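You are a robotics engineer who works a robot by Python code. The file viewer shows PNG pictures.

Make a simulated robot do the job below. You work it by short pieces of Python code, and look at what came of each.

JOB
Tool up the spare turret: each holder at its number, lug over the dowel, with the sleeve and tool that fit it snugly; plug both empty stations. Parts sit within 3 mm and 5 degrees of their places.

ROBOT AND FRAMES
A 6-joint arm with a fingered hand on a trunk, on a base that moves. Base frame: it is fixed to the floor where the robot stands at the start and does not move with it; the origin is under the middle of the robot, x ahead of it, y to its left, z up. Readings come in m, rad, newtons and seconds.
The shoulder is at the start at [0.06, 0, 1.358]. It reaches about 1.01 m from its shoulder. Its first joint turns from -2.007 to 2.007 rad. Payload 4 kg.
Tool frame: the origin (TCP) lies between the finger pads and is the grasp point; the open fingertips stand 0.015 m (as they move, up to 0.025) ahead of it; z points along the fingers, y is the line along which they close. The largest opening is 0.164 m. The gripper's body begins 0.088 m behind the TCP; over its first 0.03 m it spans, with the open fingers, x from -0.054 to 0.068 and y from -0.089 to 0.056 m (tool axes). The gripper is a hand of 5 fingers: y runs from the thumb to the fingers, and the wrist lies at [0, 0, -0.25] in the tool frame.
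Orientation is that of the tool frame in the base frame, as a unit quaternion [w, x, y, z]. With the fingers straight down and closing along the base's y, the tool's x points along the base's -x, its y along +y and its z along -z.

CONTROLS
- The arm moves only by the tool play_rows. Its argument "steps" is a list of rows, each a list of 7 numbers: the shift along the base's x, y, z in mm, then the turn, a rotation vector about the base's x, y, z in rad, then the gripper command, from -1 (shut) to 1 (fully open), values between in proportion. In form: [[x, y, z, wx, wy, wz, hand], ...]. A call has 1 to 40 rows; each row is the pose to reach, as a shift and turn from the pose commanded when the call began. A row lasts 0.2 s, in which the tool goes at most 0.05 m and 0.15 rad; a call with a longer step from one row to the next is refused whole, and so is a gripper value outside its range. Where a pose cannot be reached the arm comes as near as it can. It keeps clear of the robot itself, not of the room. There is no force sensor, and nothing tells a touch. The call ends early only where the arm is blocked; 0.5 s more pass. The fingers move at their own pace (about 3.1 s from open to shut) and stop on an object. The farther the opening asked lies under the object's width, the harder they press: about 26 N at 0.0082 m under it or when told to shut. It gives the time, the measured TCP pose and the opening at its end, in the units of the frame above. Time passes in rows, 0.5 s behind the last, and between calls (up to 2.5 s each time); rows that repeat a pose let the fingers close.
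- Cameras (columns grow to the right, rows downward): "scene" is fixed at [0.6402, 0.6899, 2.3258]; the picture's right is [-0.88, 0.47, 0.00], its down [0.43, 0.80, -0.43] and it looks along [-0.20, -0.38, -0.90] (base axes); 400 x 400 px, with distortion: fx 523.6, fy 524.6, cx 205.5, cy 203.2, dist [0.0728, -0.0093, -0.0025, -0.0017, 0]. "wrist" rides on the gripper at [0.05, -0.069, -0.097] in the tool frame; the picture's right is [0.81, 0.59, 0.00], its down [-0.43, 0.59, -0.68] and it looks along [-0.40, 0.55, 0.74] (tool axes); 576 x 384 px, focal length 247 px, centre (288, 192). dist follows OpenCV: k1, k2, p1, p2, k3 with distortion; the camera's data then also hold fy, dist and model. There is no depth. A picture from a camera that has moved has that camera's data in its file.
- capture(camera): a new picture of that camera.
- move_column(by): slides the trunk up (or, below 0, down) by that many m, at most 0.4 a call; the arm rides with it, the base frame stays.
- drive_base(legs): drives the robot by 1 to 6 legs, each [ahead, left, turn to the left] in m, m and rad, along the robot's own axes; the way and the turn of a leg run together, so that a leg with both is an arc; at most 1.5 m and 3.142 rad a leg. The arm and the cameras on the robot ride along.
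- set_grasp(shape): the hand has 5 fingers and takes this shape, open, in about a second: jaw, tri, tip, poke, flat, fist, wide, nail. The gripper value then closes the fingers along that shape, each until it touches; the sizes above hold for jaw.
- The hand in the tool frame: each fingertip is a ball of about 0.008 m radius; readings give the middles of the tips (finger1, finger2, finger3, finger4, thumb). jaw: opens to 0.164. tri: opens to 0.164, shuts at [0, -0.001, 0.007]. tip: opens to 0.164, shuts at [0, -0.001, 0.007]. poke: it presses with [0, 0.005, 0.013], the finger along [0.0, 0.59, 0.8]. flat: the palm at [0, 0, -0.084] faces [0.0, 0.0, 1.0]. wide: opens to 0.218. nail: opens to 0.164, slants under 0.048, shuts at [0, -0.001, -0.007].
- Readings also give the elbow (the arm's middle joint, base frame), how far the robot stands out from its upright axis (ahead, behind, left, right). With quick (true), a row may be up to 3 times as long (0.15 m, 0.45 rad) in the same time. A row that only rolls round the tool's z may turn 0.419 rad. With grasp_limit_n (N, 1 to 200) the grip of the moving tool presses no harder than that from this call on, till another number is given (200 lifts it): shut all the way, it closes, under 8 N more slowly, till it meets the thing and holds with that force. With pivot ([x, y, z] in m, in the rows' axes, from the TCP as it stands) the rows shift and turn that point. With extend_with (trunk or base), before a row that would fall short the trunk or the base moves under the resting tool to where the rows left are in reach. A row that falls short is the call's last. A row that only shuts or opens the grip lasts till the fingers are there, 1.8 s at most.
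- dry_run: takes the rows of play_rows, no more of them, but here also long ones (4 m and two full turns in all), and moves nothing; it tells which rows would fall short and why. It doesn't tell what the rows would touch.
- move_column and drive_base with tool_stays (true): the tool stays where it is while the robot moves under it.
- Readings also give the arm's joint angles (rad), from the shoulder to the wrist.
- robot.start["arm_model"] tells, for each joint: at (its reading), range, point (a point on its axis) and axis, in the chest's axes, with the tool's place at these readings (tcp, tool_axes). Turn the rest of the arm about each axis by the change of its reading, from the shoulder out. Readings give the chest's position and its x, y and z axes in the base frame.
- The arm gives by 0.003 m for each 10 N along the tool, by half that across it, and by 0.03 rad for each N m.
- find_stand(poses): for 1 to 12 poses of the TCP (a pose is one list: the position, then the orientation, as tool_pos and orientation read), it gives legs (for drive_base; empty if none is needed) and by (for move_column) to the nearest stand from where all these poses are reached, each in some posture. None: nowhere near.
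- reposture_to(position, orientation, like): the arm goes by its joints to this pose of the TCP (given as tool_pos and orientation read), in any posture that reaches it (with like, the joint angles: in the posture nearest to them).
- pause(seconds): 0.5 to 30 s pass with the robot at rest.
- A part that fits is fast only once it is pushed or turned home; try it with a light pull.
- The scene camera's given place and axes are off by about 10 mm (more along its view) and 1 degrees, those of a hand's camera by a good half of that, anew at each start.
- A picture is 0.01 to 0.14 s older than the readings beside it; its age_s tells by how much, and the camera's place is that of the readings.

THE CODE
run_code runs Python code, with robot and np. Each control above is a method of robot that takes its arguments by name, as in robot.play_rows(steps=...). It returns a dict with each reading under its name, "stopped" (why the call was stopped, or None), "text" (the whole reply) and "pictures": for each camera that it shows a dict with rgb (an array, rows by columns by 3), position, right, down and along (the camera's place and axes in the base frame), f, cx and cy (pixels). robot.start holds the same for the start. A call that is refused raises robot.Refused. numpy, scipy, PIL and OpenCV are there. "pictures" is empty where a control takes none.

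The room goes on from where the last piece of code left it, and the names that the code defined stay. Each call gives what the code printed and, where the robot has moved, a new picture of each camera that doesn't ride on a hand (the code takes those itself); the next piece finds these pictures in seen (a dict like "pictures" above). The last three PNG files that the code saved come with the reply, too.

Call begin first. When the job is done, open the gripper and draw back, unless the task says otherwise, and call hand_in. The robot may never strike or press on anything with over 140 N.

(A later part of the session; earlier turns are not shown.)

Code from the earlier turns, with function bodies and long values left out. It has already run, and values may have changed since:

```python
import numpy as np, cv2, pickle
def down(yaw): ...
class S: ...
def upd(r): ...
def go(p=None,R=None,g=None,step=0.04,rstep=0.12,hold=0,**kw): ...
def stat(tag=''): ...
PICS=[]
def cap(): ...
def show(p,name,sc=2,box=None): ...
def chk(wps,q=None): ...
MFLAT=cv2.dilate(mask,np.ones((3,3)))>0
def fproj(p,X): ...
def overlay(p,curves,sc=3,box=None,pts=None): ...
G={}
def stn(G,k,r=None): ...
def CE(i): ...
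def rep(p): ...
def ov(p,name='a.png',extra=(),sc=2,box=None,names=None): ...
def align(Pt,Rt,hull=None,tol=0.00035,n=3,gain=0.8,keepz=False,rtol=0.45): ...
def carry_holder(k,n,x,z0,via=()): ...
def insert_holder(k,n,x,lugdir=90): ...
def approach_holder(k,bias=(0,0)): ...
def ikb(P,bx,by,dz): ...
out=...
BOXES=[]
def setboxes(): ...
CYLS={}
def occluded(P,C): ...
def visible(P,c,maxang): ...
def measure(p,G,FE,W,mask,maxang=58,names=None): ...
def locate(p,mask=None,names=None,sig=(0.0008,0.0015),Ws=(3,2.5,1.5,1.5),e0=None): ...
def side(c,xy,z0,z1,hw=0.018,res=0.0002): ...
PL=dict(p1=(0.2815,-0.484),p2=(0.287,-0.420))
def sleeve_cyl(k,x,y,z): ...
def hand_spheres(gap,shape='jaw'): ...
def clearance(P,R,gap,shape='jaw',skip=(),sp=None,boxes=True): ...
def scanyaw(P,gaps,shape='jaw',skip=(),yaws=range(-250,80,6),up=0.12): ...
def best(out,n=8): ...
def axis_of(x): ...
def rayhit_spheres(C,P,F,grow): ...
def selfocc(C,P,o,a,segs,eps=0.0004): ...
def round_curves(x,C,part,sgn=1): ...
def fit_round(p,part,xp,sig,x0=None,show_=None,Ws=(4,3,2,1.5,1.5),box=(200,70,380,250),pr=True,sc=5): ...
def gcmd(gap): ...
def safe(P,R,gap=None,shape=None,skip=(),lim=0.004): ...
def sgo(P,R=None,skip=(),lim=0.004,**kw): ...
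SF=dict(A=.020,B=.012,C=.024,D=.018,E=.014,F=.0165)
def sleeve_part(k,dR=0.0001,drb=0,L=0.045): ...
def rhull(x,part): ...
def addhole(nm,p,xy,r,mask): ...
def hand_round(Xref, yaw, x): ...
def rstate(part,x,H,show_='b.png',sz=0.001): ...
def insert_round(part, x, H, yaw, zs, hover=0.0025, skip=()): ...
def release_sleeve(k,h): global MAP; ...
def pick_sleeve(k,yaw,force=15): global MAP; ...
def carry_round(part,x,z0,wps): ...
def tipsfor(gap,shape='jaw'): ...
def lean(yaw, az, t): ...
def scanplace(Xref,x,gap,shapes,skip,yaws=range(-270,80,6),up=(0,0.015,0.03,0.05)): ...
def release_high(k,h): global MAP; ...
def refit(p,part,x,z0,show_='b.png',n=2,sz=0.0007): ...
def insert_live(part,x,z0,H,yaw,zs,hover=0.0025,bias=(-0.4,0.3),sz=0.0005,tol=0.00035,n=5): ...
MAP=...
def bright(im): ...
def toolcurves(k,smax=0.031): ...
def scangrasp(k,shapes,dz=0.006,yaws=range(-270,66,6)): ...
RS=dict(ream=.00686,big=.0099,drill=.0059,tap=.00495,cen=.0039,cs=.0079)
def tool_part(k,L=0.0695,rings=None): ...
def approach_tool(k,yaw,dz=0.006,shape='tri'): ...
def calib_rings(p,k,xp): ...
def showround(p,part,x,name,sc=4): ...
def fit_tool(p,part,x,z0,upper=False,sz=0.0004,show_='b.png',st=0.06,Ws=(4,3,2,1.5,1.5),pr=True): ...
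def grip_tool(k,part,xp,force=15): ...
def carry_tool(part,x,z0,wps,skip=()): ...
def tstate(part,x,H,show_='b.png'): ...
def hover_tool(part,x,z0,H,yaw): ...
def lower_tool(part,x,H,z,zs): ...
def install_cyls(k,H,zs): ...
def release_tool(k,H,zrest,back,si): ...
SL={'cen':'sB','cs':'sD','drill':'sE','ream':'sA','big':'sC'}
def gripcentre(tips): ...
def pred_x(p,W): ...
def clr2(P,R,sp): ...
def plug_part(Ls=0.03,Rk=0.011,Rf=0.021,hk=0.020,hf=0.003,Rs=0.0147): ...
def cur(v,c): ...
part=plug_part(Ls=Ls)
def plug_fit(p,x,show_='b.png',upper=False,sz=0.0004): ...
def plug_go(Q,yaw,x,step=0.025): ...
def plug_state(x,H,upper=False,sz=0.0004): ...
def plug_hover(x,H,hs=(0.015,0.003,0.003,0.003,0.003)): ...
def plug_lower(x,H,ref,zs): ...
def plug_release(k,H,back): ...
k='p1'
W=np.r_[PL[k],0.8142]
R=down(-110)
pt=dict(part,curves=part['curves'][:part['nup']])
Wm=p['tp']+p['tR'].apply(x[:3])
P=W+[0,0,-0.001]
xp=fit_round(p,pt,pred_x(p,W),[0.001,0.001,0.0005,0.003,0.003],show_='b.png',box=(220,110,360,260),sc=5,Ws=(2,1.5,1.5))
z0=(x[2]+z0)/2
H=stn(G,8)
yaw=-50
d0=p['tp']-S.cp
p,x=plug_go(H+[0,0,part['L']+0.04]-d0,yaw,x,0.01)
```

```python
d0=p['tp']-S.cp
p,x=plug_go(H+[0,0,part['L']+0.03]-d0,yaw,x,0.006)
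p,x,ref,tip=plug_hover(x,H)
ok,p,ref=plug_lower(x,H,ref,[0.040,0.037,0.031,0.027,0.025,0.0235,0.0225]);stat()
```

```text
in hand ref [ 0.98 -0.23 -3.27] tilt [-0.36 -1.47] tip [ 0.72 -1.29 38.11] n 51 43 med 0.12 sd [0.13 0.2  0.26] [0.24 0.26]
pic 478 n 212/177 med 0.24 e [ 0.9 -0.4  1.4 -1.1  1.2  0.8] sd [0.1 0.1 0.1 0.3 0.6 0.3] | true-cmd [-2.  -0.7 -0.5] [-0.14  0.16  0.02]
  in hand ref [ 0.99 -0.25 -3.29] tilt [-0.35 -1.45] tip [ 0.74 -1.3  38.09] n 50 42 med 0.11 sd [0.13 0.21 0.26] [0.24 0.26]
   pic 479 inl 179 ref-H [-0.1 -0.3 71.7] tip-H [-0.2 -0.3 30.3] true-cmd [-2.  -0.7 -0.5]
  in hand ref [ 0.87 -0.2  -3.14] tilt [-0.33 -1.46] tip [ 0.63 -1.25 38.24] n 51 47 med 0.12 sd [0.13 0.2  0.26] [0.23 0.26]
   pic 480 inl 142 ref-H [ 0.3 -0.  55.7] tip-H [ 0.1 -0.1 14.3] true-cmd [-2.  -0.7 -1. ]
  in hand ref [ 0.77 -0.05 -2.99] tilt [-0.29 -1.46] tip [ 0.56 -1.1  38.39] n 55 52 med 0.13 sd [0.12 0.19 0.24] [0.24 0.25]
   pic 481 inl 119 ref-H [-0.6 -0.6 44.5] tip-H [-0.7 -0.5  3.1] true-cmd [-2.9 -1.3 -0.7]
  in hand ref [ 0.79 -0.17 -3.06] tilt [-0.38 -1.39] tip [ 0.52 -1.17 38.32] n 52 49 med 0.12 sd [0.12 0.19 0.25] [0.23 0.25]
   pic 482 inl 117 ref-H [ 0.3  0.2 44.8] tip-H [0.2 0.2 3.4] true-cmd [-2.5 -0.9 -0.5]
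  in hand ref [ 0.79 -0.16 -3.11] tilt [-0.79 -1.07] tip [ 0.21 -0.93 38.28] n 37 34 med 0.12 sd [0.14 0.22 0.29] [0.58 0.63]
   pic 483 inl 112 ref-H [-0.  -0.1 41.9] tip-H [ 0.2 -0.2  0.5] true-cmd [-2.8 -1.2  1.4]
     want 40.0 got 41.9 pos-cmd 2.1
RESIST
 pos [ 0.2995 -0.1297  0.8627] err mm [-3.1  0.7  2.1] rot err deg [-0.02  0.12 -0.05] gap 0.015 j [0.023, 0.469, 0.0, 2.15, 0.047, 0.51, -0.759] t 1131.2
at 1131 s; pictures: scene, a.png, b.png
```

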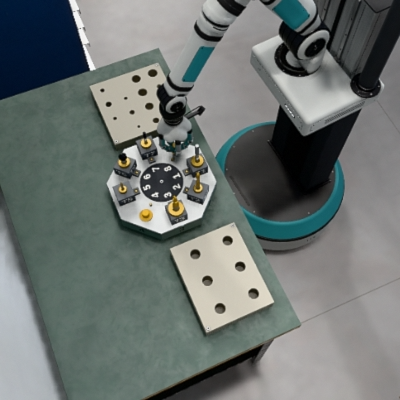

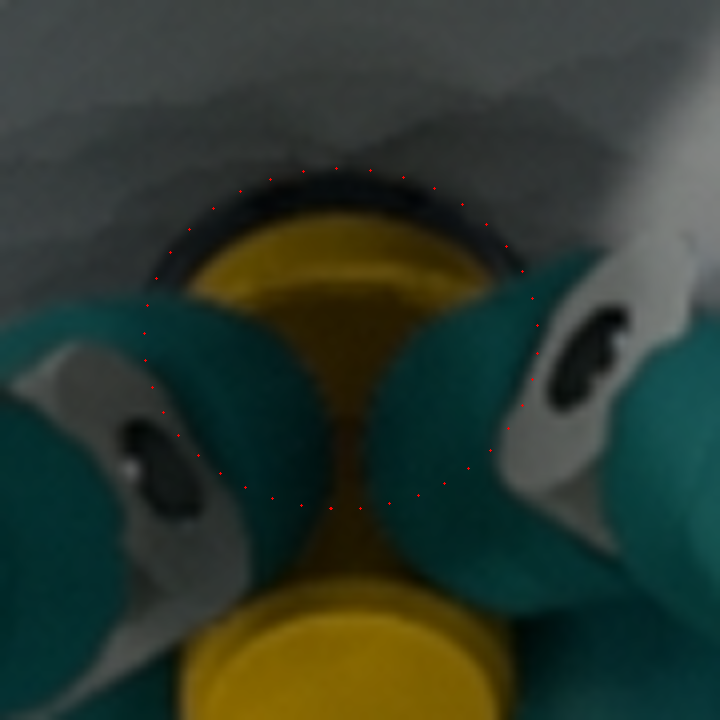

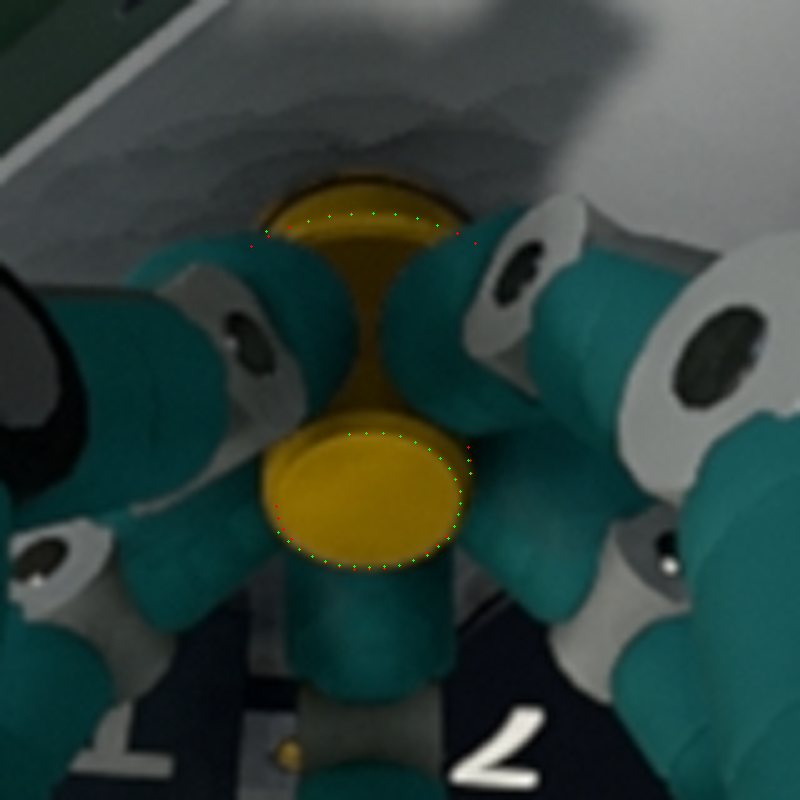

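```python
go(S.cp+[0,0,0.004],step=0.002,hold=1);p,x1,ref,tip=plug_state(x,H);stat()
d=H-tip;d[2]=0;go(S.cp+0.7*d,hold=1);p,x1,ref,tip=plug_state(x,H)
ok,p,ref=plug_lower(x,H,ref,[0.0415,0.039,0.037]);stat()
```

```text
in hand ref [ 0.71 -0.14 -3.04] tilt [-0.23 -1.47] tip [ 0.55 -1.21 38.34] n 54 50 med 0.15 sd [0.12 0.19 0.24] [0.24 0.25]
   pic 484 inl 111 ref-H [-0.2  0.1 43.2] tip-H [-0.4  0.1  1.8] true-cmd [-3.  -0.9 -1.2]
 pos [ 0.2992 -0.1299  0.8641] err mm [-3.4  0.5 -0.5] rot err deg [-0.06  0.02 -0.05] gap 0.015 j [0.021, 0.464, 0.0, 2.155, 0.045, 0.51, -0.759] t 1132.3
  in hand ref [ 0.71 -0.15 -3.05] tilt [-0.22 -1.49] tip [ 0.55 -1.23 38.33] n 53 49 med 0.15 sd [0.12 0.19 0.24] [0.23 0.25]
   pic 485 inl 114 ref-H [ 0.1 -0.1 43.4] tip-H [-0.1 -0.1  2. ] true-cmd [-3.  -1.  -1.1]
  in hand ref [ 0.6  -0.19 -3.01] tilt [-0.83 -1.17] tip [ 0.   -1.03 38.37] n 38 35 med 0.13 sd [0.15 0.23 0.3 ] [0.58 0.65]
   pic 486 inl 115 ref-H [ 0.5 -0.4 42.6] tip-H [ 0.7 -0.5  1.2] true-cmd [-2.7 -1.2  0.1]
     want 41.5 got 42.6 pos-cmd 0.5
  in hand ref [ 0.68 -0.43 -3.12] tilt [-0.75 -0.72] tip [ 0.14 -0.94 38.27] n 39 36 med 0.12 sd [0.14 0.21 0.29] [0.56 0.55]
   pic 487 inl 113 ref-H [-0.5 -0.3 41.4] tip-H [-0.1 -0.2  0. ] true-cmd [-3.4 -1.   1.3]
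     want 39.0 got 41.4 pos-cmd 2.0
RESIST
 pos [ 0.3009 -0.1313  0.8622] err mm [-2.  -0.7  2. ] rot err deg [-0.02  0.12 -0.05] gap 0.0153 j [0.021, 0.471, 0.0, 2.152, 0.045, 0.508, -0.757] t 1135.4
at 1135 s; pictures: scene, b.png
```

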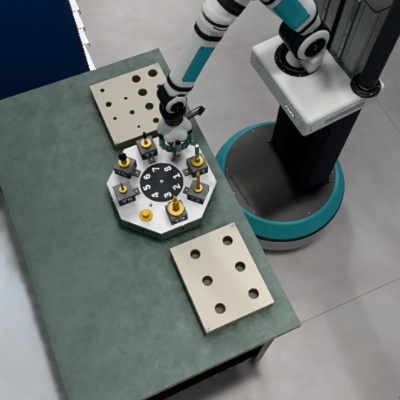

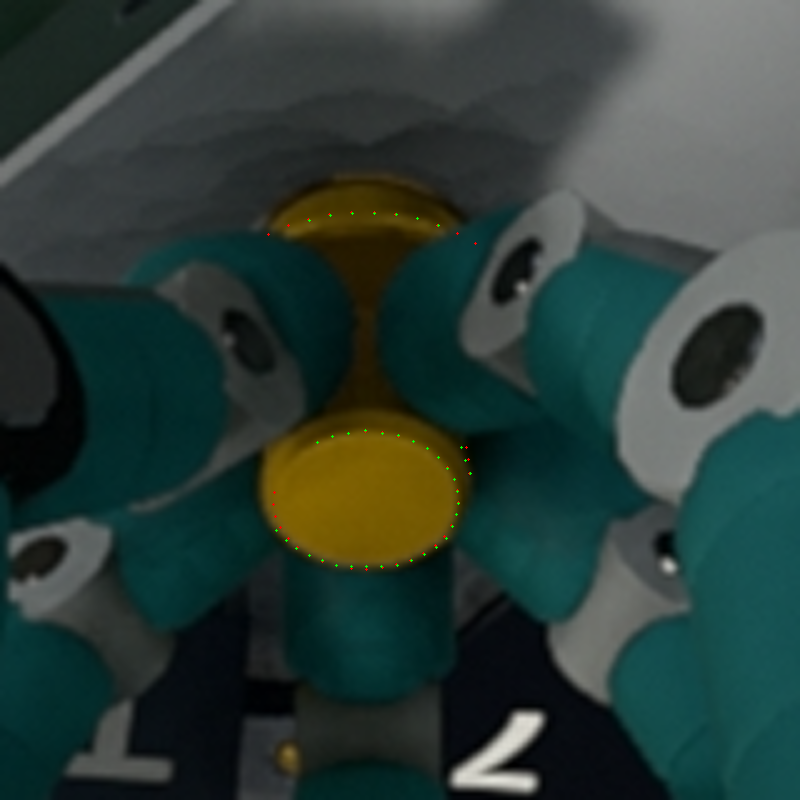

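```python
go(S.cp+[0,0,0.0045],step=0.002,hold=1);go(S.cp+[-0.0012,0.0001,0],hold=1);p,x1,ref,tip=plug_state(x,H)
ok,p,ref=plug_lower(x,H,ref,[0.0415,0.039,0.037]);stat()
```

```text
in hand ref [ 0.57 -0.36 -2.97] tilt [ 0.09 -1.2 ] tip [ 0.63 -1.23 38.42] n 55 50 med 0.15 sd [0.12 0.19 0.24] [0.24 0.25]
   pic 488 inl 118 ref-H [-0.6 -0.5 43.9] tip-H [-0.9 -0.2  2.5] true-cmd [-2.5 -1.3 -0.6]
  in hand ref [ 0.64 -0.4  -3.09] tilt [-0.82 -1.1 ] tip [ 0.05 -1.2  38.29] n 39 35 med 0.11 sd [0.14 0.21 0.29] [0.57 0.58]
   pic 489 inl 108 ref-H [-0.8 -0.5 41.5] tip-H [-0.6 -0.6  0.1] true-cmd [-2.6 -1.3 -0.6]
     want 41.5 got 41.5 pos-cmd 0.1
  in hand ref [ 0.75 -0.5  -3.19] tilt [-0.99 -0.87] tip [ 0.04 -1.13 38.19] n 42 36 med 0.10 sd [0.13 0.19 0.27] [0.54 0.55]
   pic 490 inl 113 ref-H [-1.2 -0.3 39.3] tip-H [-0.8 -0.4 -2.1] true-cmd [-2.8 -1.1 -0.5]
     want 39.0 got 39.3 pos-cmd 0.3
  in hand ref [ 0.68 -0.56 -3.04] tilt [-0.68 -0.81] tip [ 0.19 -1.14 38.34] n 40 37 med 0.12 sd [0.13 0.2  0.27] [0.56 0.6 ]
   pic 491 inl 104 ref-H [-0.7 -0.6 36.9] tip-H [-0.4 -0.6 -4.5] true-cmd [-2.3 -1.4 -0.8]
     want 37.0 got 36.9 pos-cmd 0.1
 pos [ 0.2992 -0.1304  0.8579] err mm [-2.5  0.1  0.1] rot err deg [-0.02  0.12 -0.05] gap 0.0149 j [0.023, 0.48, 0.0, 2.152, 0.047, 0.497, -0.761] t 1140.9
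at 1141 s; pictures: scene, b.png
```

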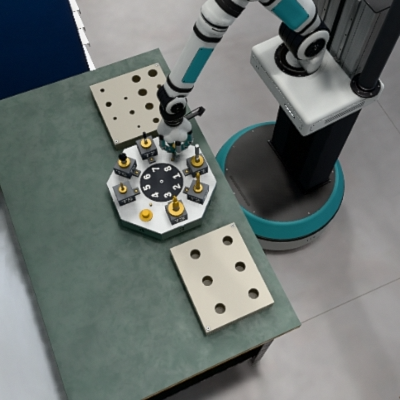

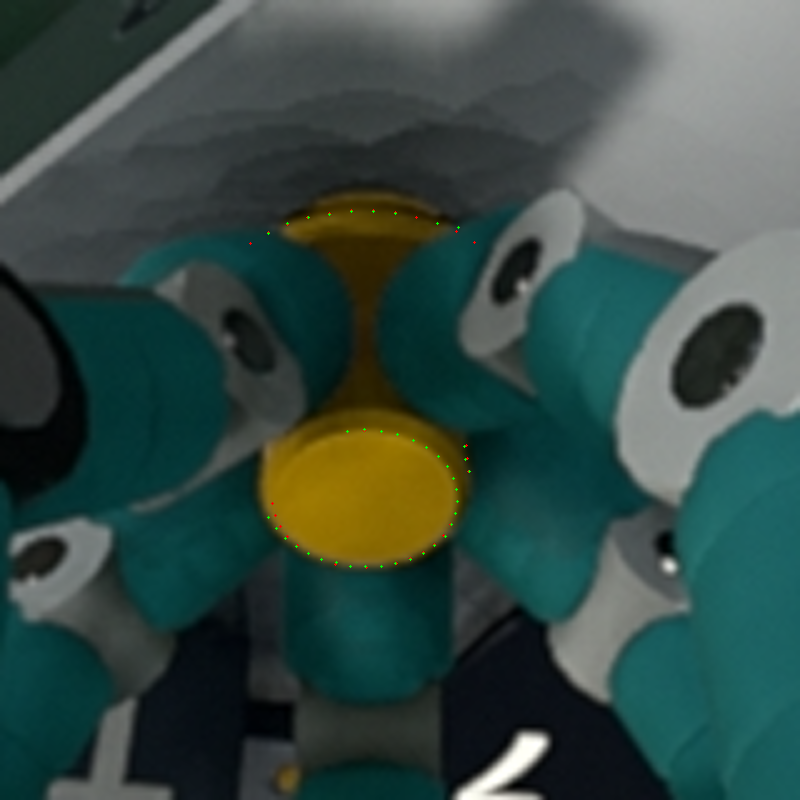

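```python
ok,p,ref=plug_lower(x,H,ref,[0.031,0.027,0.025,0.0235,0.0225]);stat()
```

```text
in hand ref [ 0.82 -0.52 -3.17] tilt [-0.63 -0.81] tip [ 0.37 -1.1  38.22] n 42 37 med 0.07 sd [0.13 0.19 0.27] [0.54 0.55]
   pic 492 inl 95 ref-H [-1.  -0.3 30.7] tip-H [ -0.8  -0.3 -10.7] true-cmd [-2.6 -1.2 -1.2]
     want 31.0 got 30.7 pos-cmd -0.2
  in hand ref [ 0.79 -0.5  -3.15] tilt [-0.57 -0.85] tip [ 0.38 -1.11 38.24] n 39 34 med 0.09 sd [0.14 0.21 0.29] [0.55 0.56]
   pic 493 inl 82 ref-H [-0.9 -0.4 27. ] tip-H [ -0.7  -0.3 -14.4] true-cmd [-2.5 -1.3 -0.9]
     want 27.0 got 27.0 pos-cmd -0.5
  in hand ref [ 0.79 -0.25 -3.24] tilt [-0.42 -1.15] tip [ 0.48 -1.08 38.14] n 41 39 med 0.09 sd [0.13 0.2  0.27] [0.55 0.55]
   pic 494 inl 79 ref-H [-0.8 -0.1 26.6] tip-H [ -0.8  -0.1 -14.8] true-cmd [-2.6 -1.1  0.6]
     want 25.0 got 26.6 pos-cmd 1.7
  in hand ref [ 0.82 -0.25 -3.47] tilt [-0.41 -1.05] tip [ 0.53 -1.01 37.91] n 40 38 med 0.10 sd [0.13 0.2  0.27] [0.55 0.56]
   pic 495 inl 78 ref-H [-0.9 -0.  26.6] tip-H [ -0.8  -0.  -14.8] true-cmd [-2.7 -1.1  1.9]
     want 23.5 got 26.6 pos-cmd 3.1
RESIST
 pos [ 0.2988 -0.1317  0.8475] err mm [-2.9 -1.2  3.1] rot err deg [-0.06  0.02 -0.05] gap 0.0154 j [0.021, 0.506, 0.0, 2.15, 0.047, 0.471, -0.761] t 1145.7
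at 1146 s; pictures: scene, b.png
```

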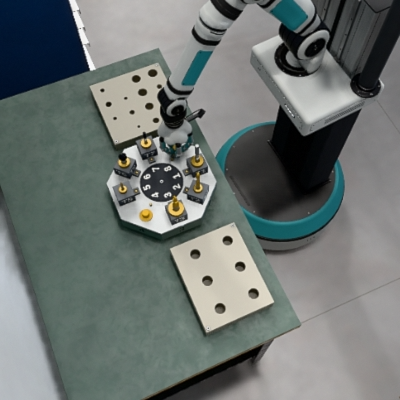

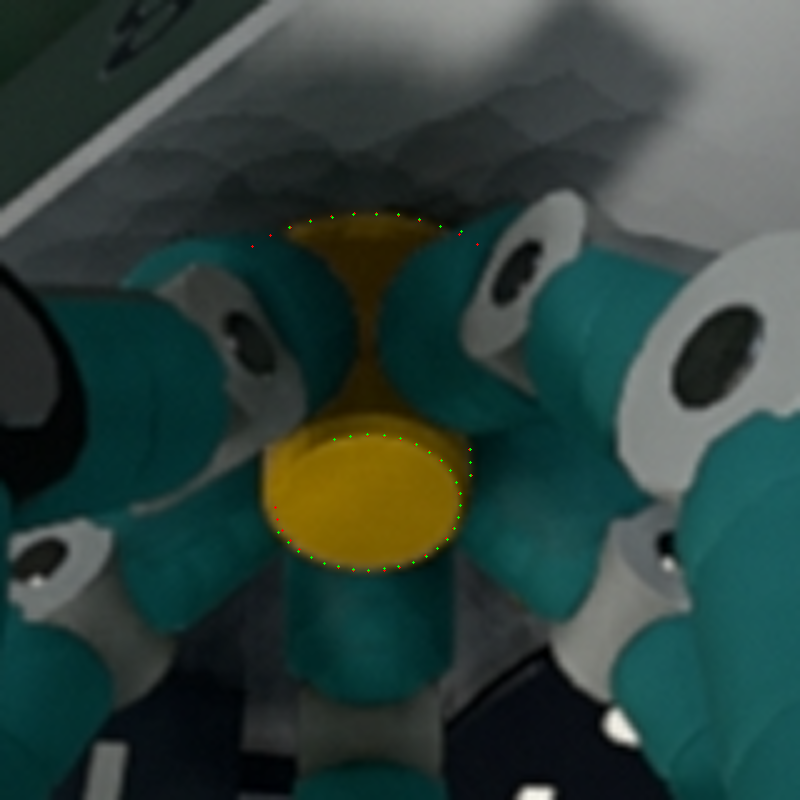

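```python
MAP.remove('b8')
p=plug_release('p1',H,0.0025)
go(g=gcmd(0.036),hold=1)
sgo([S.cp[0],S.cp[1],1.06],step=0.015)
```

```text
pos [ 0.2988 -0.1316  0.8477] err mm [-2.9 -1.1  0.8] rot err deg [-0.17  0.07 -0.06] gap 0.015 j [0.021, 0.504, 0.0, 2.152, 0.047, 0.473, -0.761] t 1146.8
 pos [ 0.2985 -0.1314  0.8472] err mm [-3.2 -0.9  0.3] rot err deg [-0.02  0.12 -0.05] gap 0.0294 j [0.021, 0.504, 0.0, 2.152, 0.049, 0.471, -0.763] t 1148.4
pic 497 n 252/221 med 0.23 e [-0.1  0.5  0.8  0.3  0.4 -0. ] sd [0.1 0.1 0.1 0.3 0.5 0.3] | true-cmd [-2.2 -0.5 -0.9] [-0.11  0.17  0.03]
  in hand ref [-0.22 -1.92 60.58] tilt [-0.96 -1.83] tip [ -0.92  -3.24 101.95] n 89 73 med 0.18 sd [0.13 0.16 0.38] [0.28 0.28]
[-0.3  0.  27.2]
at 1156 s; pictures: scene, a.png, b.png
```

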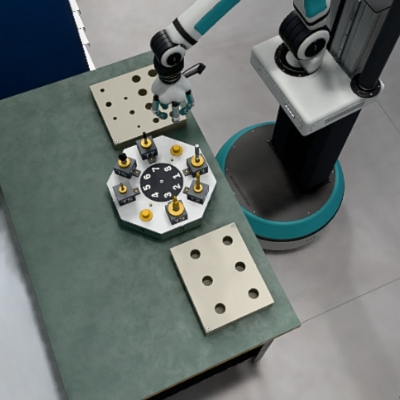

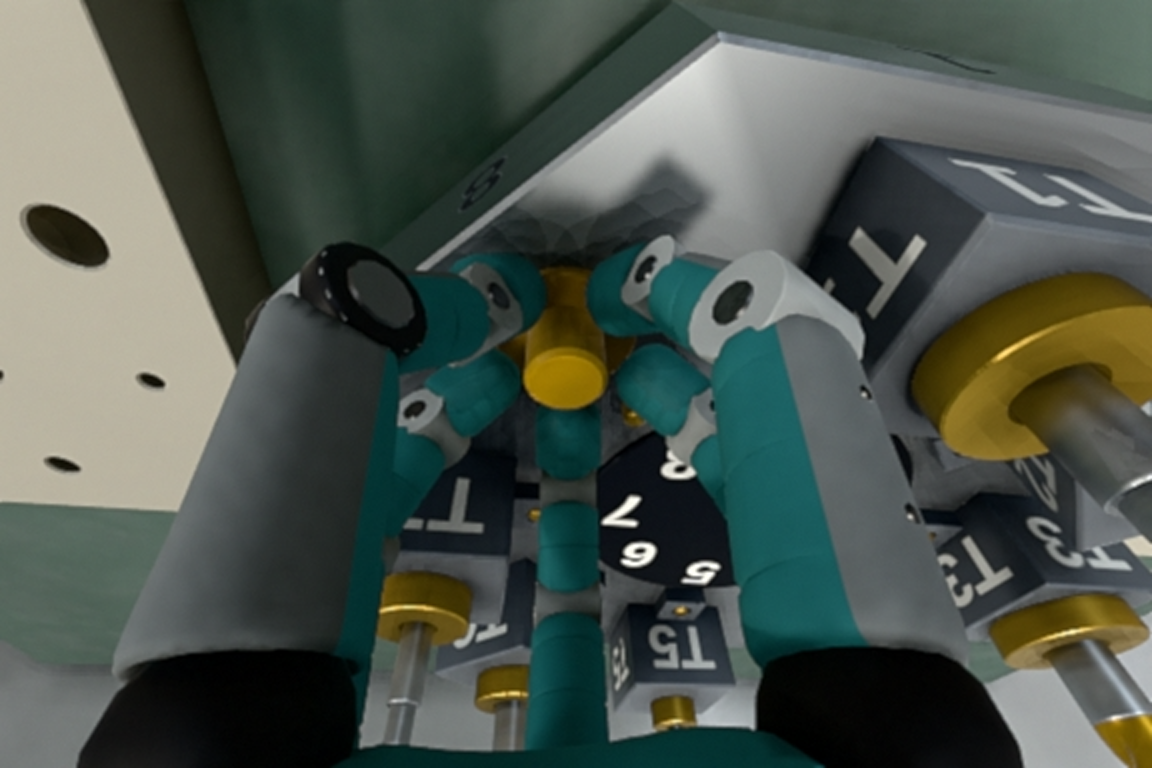

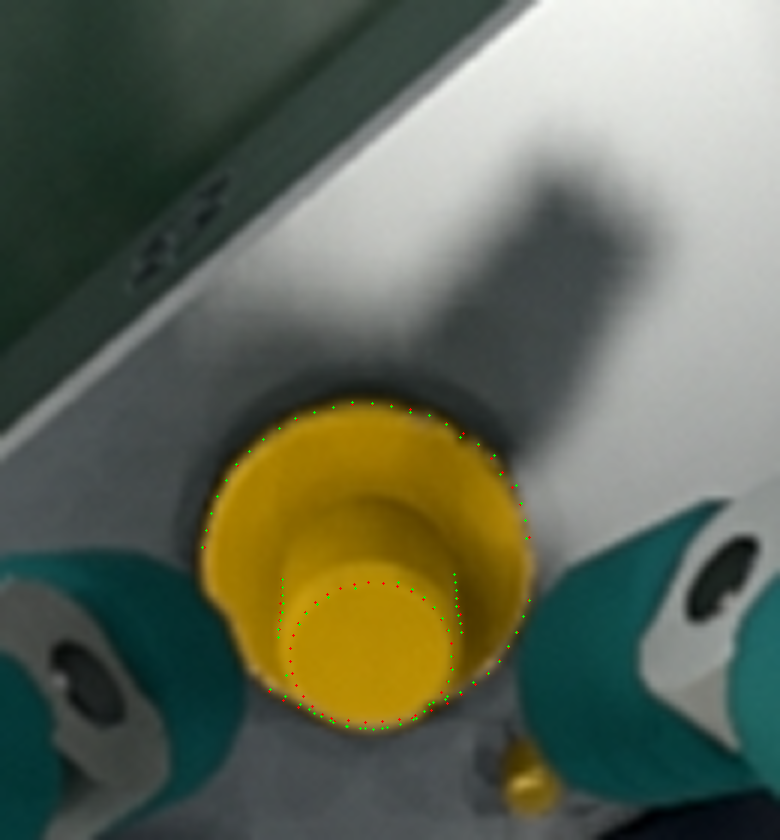

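```python
r=robot.set_grasp(shape='flat');upd(r)
C0=np.array([0.3942,-0.0503])
ids=[]
for yy,dist,zz in ((40,0.07,1.04),(-5,0.07,1.04),(-54,0.08,1.04),(-100,0.07,1.04),(-145,0.07,1.04),(-194,0.08,1.04),(-240,0.06,1.04)):
    va=np.radians(54+yy);P=np.r_[C0-(dist+0.07)*np.array([np.cos(va),np.sin(va)]),zz]
    c=chk([(P,down(yy))]);print(yy,np.round(P,3),c[1:],c[0])
    if c[1]<0.03 or c[2]>1e-3: continue
    go(P,down(yy),hold=1);p=cap();locate(p,MFLAT);rep(p);ids.append(p['id'])
print(ids)
show(np.vstack([np.hstack([PICS[i]['rgb'] for i in (ids+ids)[j:j+2]]) for j in (0,2,4)]),'a.png',1)
```

```text
40 [ 0.404 -0.19   1.04 ] (np.float64(0.37), np.float64(0.0)) [ 0.11  0.39  0.    1.71 -0.    1.04 -2.38]
pic 498 n 220/156 med 0.32 e [ 1.   0.4  0.1  1.3  0.1 -2.1] sd [0.3 0.3 0.2 1.  0.9 0.6] | true-cmd [-1.4 -1.7  0.1] [-0.35  0.24 -0.13]
-5 [ 0.302 -0.156  1.04 ] (np.float64(0.41), np.float64(0.0)) [ 0.06  0.13  0.    2.07 -0.    0.95 -1.54]
pic 499 n 232/197 med 0.20 e [ 0.1 -0.9  1.3 -0.6  1.3  0.2] sd [0.3 0.2 0.2 0.6 0.9 0.4] | true-cmd [-1.9 -1.4 -0.3] [-0.13  0.24 -0.32]
-54 [ 0.244 -0.05   1.04 ] (np.float64(0.31), np.float64(0.0)) [-0.21 -0.    0.    2.22 -0.    0.93 -0.41]
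pic 500 n 422/397 med 0.18 e [ 0.5  0.9  0.7 -1.   0.9  0.1] sd [0.2 0.1 0.1 0.2 0.6 0.2] | true-cmd [-2.   0.5 -0.2] [ 0.13 -0.03 -0.02]
-100 [0.297 0.05  1.04 ] (np.float64(0.38), np.float64(0.0)) [-0.4   0.2   0.    1.96 -0.    0.97  0.58]
pic 501 n 394/335 med 0.30 e [ 0.3 -0.9 -0.3  2.  -0.8  1.4] sd [0.2 0.1 0.2 0.4 0.7 0.3] | true-cmd [-3.2  0.5 -0.1] [-0.07  0.08  0.05]
-145 [0.397 0.09  1.04 ] (np.float64(0.33), np.float64(0.0)) [-0.39  0.48  0.    1.58 -0.    1.09  1.35]
pic 502 n 183/153 med 0.26 e [ 0.6 -0.1  1.4 -0.2 -0.3  1.2] sd [0.3 0.3 0.2 1.1 0.9 0.7] | true-cmd [-2.7  0.4  0.1] [ 0.04  0.24 -0.2 ]
-194 [0.509 0.046 1.04 ] (np.float64(0.16), np.float64(0.0)) [-0.27  0.75  0.    1.14 -0.    1.25  2.08]
pic 503 n 234/182 med 0.28 e [ 0.5  1.5 -0.4 -0.8  1.4  0.3] sd [0.3 0.3 0.2 0.7 0.8 0.4] | true-cmd [-1.5  1.2 -0.3] [-0.27  0.19 -0.04]
-240 [ 0.523 -0.064  1.04 ] (np.float64(0.17), np.float64(0.0)) [-0.1   0.72  0.    1.18 -0.    1.24  2.72]
pic 504 n 487/442 med 0.22 e [ 1.   0.8  0.3  0.3  1.6 -1.8] sd [0.2 0.1 0.2 0.2 0.5 0.2] | true-cmd [-0.9  0.4 -0.4] [-0.14  0.14 -0.12]
[498, 499, 500, 501, 502, 503, 504]
at 1172 s; pictures: scene, a.png
```

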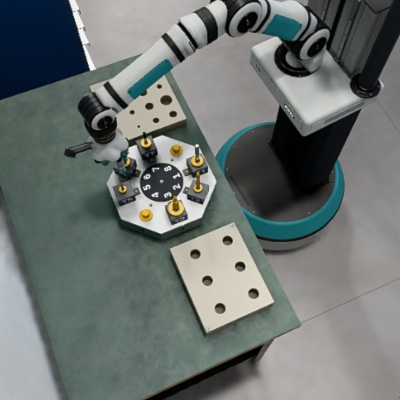

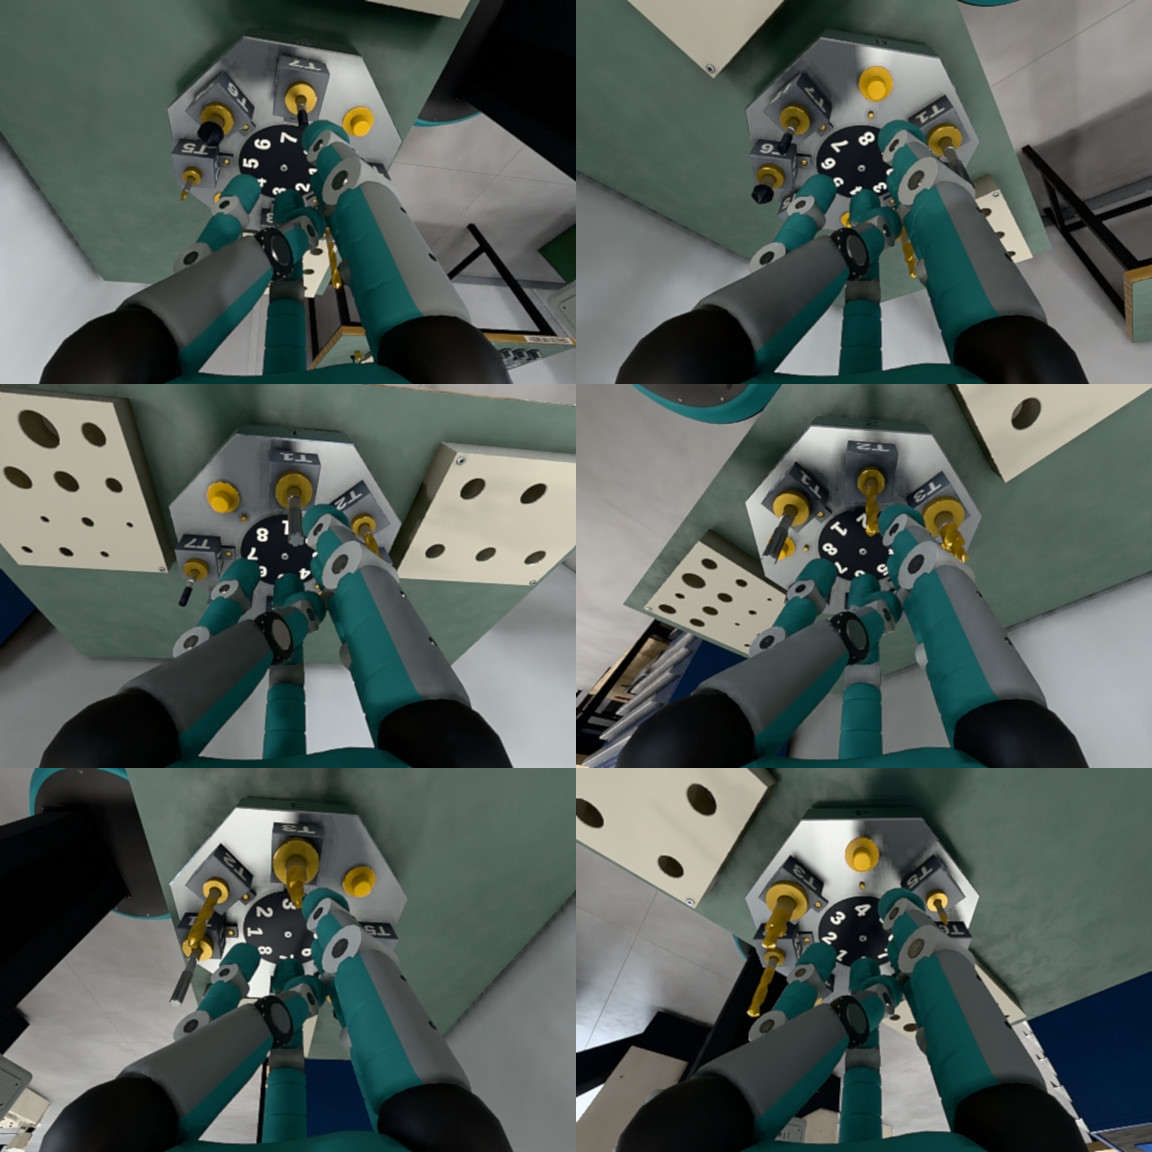

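```python
from scipy.optimize import minimize
th=np.linspace(0,2*np.pi,60,endpoint=False)
def ring(c,r,z): return np.c_[c[0]+r*np.cos(th),c[1]+r*np.sin(th),np.full(len(th),z)]
def plugmask(c,v,box,ss=6):
    m=np.zeros(((box[3]-box[1])*ss,(box[2]-box[0])*ss),np.uint8)
    for pts in (np.vstack([ring(v,0.021,v[2]),ring(v,0.021,v[2]+0.003)]),np.vstack([ring(v,0.011,v[2]+0.003),ring(v,0.011,v[2]+0.0218),ring(v,0.0096,v[2]+0.0232)])):
        uv=(fproj(c,pts)-[box[0],box[1]]+0.5)*ss-0.5
        cv2.fillConvexPoly(m,cv2.convexHull(np.round(uv*16).astype(np.int32)),255,cv2.LINE_AA,4)
    return cv2.resize(m,(box[2]-box[0],box[3]-box[1]),interpolation=cv2.INTER_AREA)/255.
tiles=[]
for n,pi in ((8,(498,499,500,497)),(4,(502,503,504,469))):
    Hs=stn(G,n);D=[]
    for i in pi:
        c=PICS[i]['cam'];uv=fproj(c,(Hs+[0,0,0.008])[None])[0];box=(int(uv[0])-36,int(uv[1])-36,int(uv[0])+36,int(uv[1])+36)
        im=PICS[i]['rgb'][box[1]:box[3],box[0]:box[2]].astype(float);yl=(im[...,0]-im[...,2])/(im[...,0]+im[...,2]+30)
        D.append((c,box,np.clip((yl-0.2)/0.25,0,1)))
    f=lambda d:sum(((plugmask(c,Hs+d/1000,b)-y)**2).sum() for c,b,y in D)
    rr=minimize(f,np.zeros(3),method='Nelder-Mead',options=dict(initial_simplex=np.vstack([np.zeros(3),np.eye(3)]),xatol=0.03,fatol=0.05));print(n,'flange underside - station mouth, mm',np.round(rr.x,2))
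    row=[]
    for (c,b,y),i in zip(D,pi):
        cc=dict(c,rgb=PICS[i]['rgb']);row.append(overlay(cc,[ring(Hs,0.021,0.8237)[::2],ring(Hs,0.0096,0.8237+0.0232)[::3]],5,b))
    tiles.append(np.hstack(row))
show(np.vstack(tiles),'a.png',1)
def allc():
    L=[]
    for kk,s in dict(SL,tap='sF').items():
        Hh=G[s][:3];L+=[ring(Hh,SF[s[1]],Hh[2])[::2],ring(Hh,RS[kk],Hh[2]+0.021)[::5]]
    for (cx,cy,t,hx,hy,za,zb) in BOXES[:6]:
        V=np.array([[1,1],[-1,1],[-1,-1],[1,-1],[1,1]])*hx@np.array([[np.cos(t),np.sin(t)],[-np.sin(t),np.cos(t)]])+[cx,cy]
        L+=[np.c_[np.linspace(V[j],V[j+1],10),np.full(10,zb)] for j in range(4)]
    return L
show(np.vstack([np.hstack([overlay(dict(PICS[i]['cam'],rgb=PICS[i]['rgb']),allc(),3,(150,20,430,220)) for i in pr]) for pr in ((498,500),(501,504))]),'b.png',1)
```

```text
8 flange underside - station mouth, mm [-0.2  -0.39  2.2 ]
4 flange underside - station mouth, mm [ 0.8   0.5  -0.45]
at 1172 s; pictures: a.png, b.png
```

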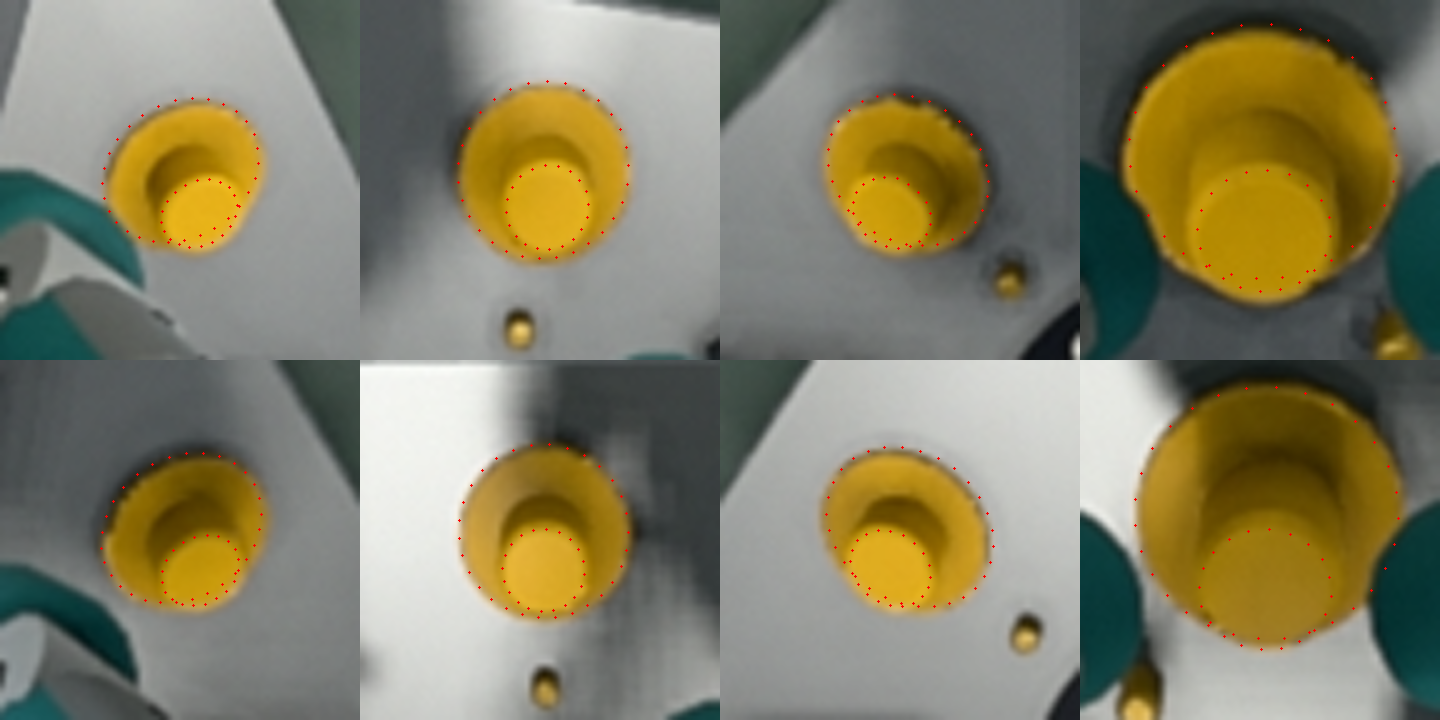

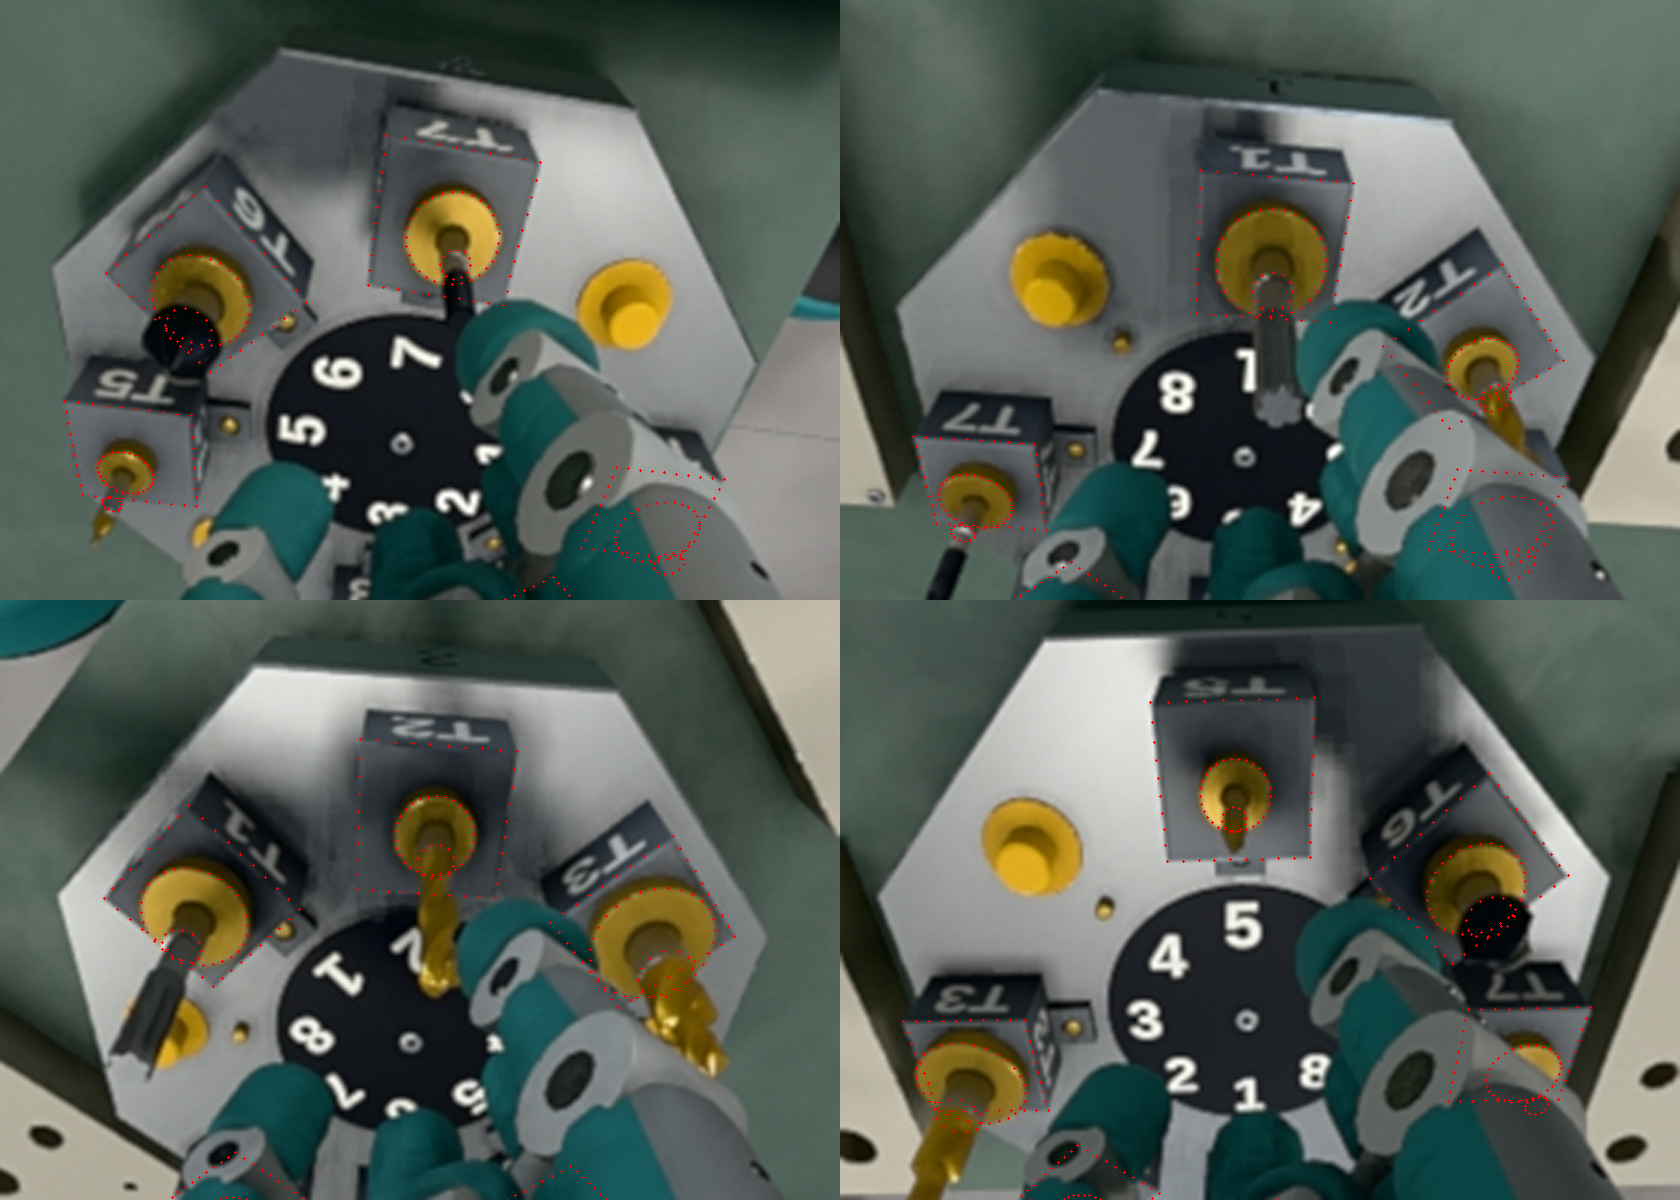

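```python
S.g=gcmd(0.04)
views={}
def lowview(n,P,yy):
    sgo([P[0],P[1],1.04],down(yy));sgo(P,step=0.02,lim=0.015,hold=1)
    p=cap();locate(p,MFLAT);rep(p);views[n]=p
    sgo([P[0],P[1],1.04],step=0.025,lim=0.015)
lowview(4,[0.518,0.16,0.84],-228)
sgo([0.40,-0.05,1.06],down(-140))
lowview(8,[0.27,-0.26,0.84],-48)
out=[]
for n in (4,8):
    p=views[n];c=dict(p['cam'],rgb=p['rgb']);Hs=stn(G,n);uv=fproj(c,(Hs+[0,0,0.008])[None])[0];box=(max(int(uv[0])-60,0),int(uv[1])-45,max(int(uv[0])-60,0)+120,int(uv[1])+45)
    out.append(np.hstack([overlay(c,[],7,box),overlay(c,[ring(Hs,0.021,0.8237),ring(Hs,0.0096,0.8237+0.0232)[::2]],7,box)]))
show(np.vstack(out),'a.png',1);show(np.vstack([views[4]['rgb'],views[8]['rgb']]),'b.png',2)
```

```text
Traceback (most recent call last):
  File "code147", line 7, in <module>
    lowview(4,[0.518,0.16,0.84],-228)
    ~~~~~~~^^^^^^^^^^^^^^^^^^^^^^^^^^
  File "code147", line 4, in lowview
    sgo([P[0],P[1],1.04],down(yy));sgo(P,step=0.02,lim=0.015,hold=1)
    ~~~^^^^^^^^^^^^^^^^^^^^^^^^^^^
  File "code56", line 23, in sgo
    R=S.cR if R is None else R;safe(np.array(P,float),R,skip=skip,lim=lim);return go(P,R,**kw)
                               ~~~~^^^^^^^^^^^^^^^^^^^^^^^^^^^^^^^^^^^^^^^
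  File "code56", line 19, in safe
    c=chk([(P,R)]);assert c[1]>0.03 and c[2]<1e-3,c
                          ^^^^^^^^^^^^^^^^^^^^^^^
AssertionError: (array([-0.42,  0.93,  0.  ,  0.82, -0.  ,  1.39,  2.83]), np.float64(0.03), np.float64(0.0))
at 1172 s; pictures: none, as the robot has not moved
```

```python
def lowview(n,P,yy,zt):
    sgo([P[0],P[1],zt],down(yy),lim=0.015);sgo(P,step=0.02,lim=0.015,hold=1)
    p=cap();locate(p,MFLAT);rep(p);views[n]=p
    sgo([P[0],P[1],zt],step=0.025,lim=0.015)
sgo([0.52,0.0,1.015],down(-226),lim=0.015)
lowview(4,[0.518,0.16,0.84],-226,1.01)
sgo([0.48,0.1,1.04],down(-200),lim=0.015);sgo([0.40,-0.05,1.06],down(-140),lim=0.015)
lowview(8,[0.27,-0.26,0.84],-46,1.05)
out=[]
for n in (4,8):
    p=views[n];c=dict(p['cam'],rgb=p['rgb']);Hs=stn(G,n);uv=fproj(c,(Hs+[0,0,0.008])[None])[0];box=(max(int(uv[0])-60,0),int(uv[1])-45,max(int(uv[0])-60,0)+120,int(uv[1])+45)
    out.append(np.hstack([overlay(c,[],7,box),overlay(c,[ring(Hs,0.021,0.8237),ring(Hs,0.0096,0.8237+0.0232)[::2]],7,box)]))
show(np.vstack(out),'a.png',1);show(np.vstack([views[4]['rgb'],views[8]['rgb']]),'b.png',2)
```

```text
pic 505 n 49/45 med 0.18 e [ 1.6 -0.3 -0.7 -1.2  1.4  1.3] sd [0.3 0.3 0.3 0.9 1.2 1.1] | true-cmd [-0.5  0.2 -1.3] [-0.04  0.15 -0.2 ]
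pic 506 n 109/88 med 0.23 e [ 0.3 -0.5  0.4 -1.9  1.2  1.2] sd [0.1 0.2 0.1 0.7 0.8 0.6] | true-cmd [-2.6 -1.4 -0.4] [ 0.04  0.29 -0.2 ]
at 1191 s; pictures: scene, a.png, b.png
```

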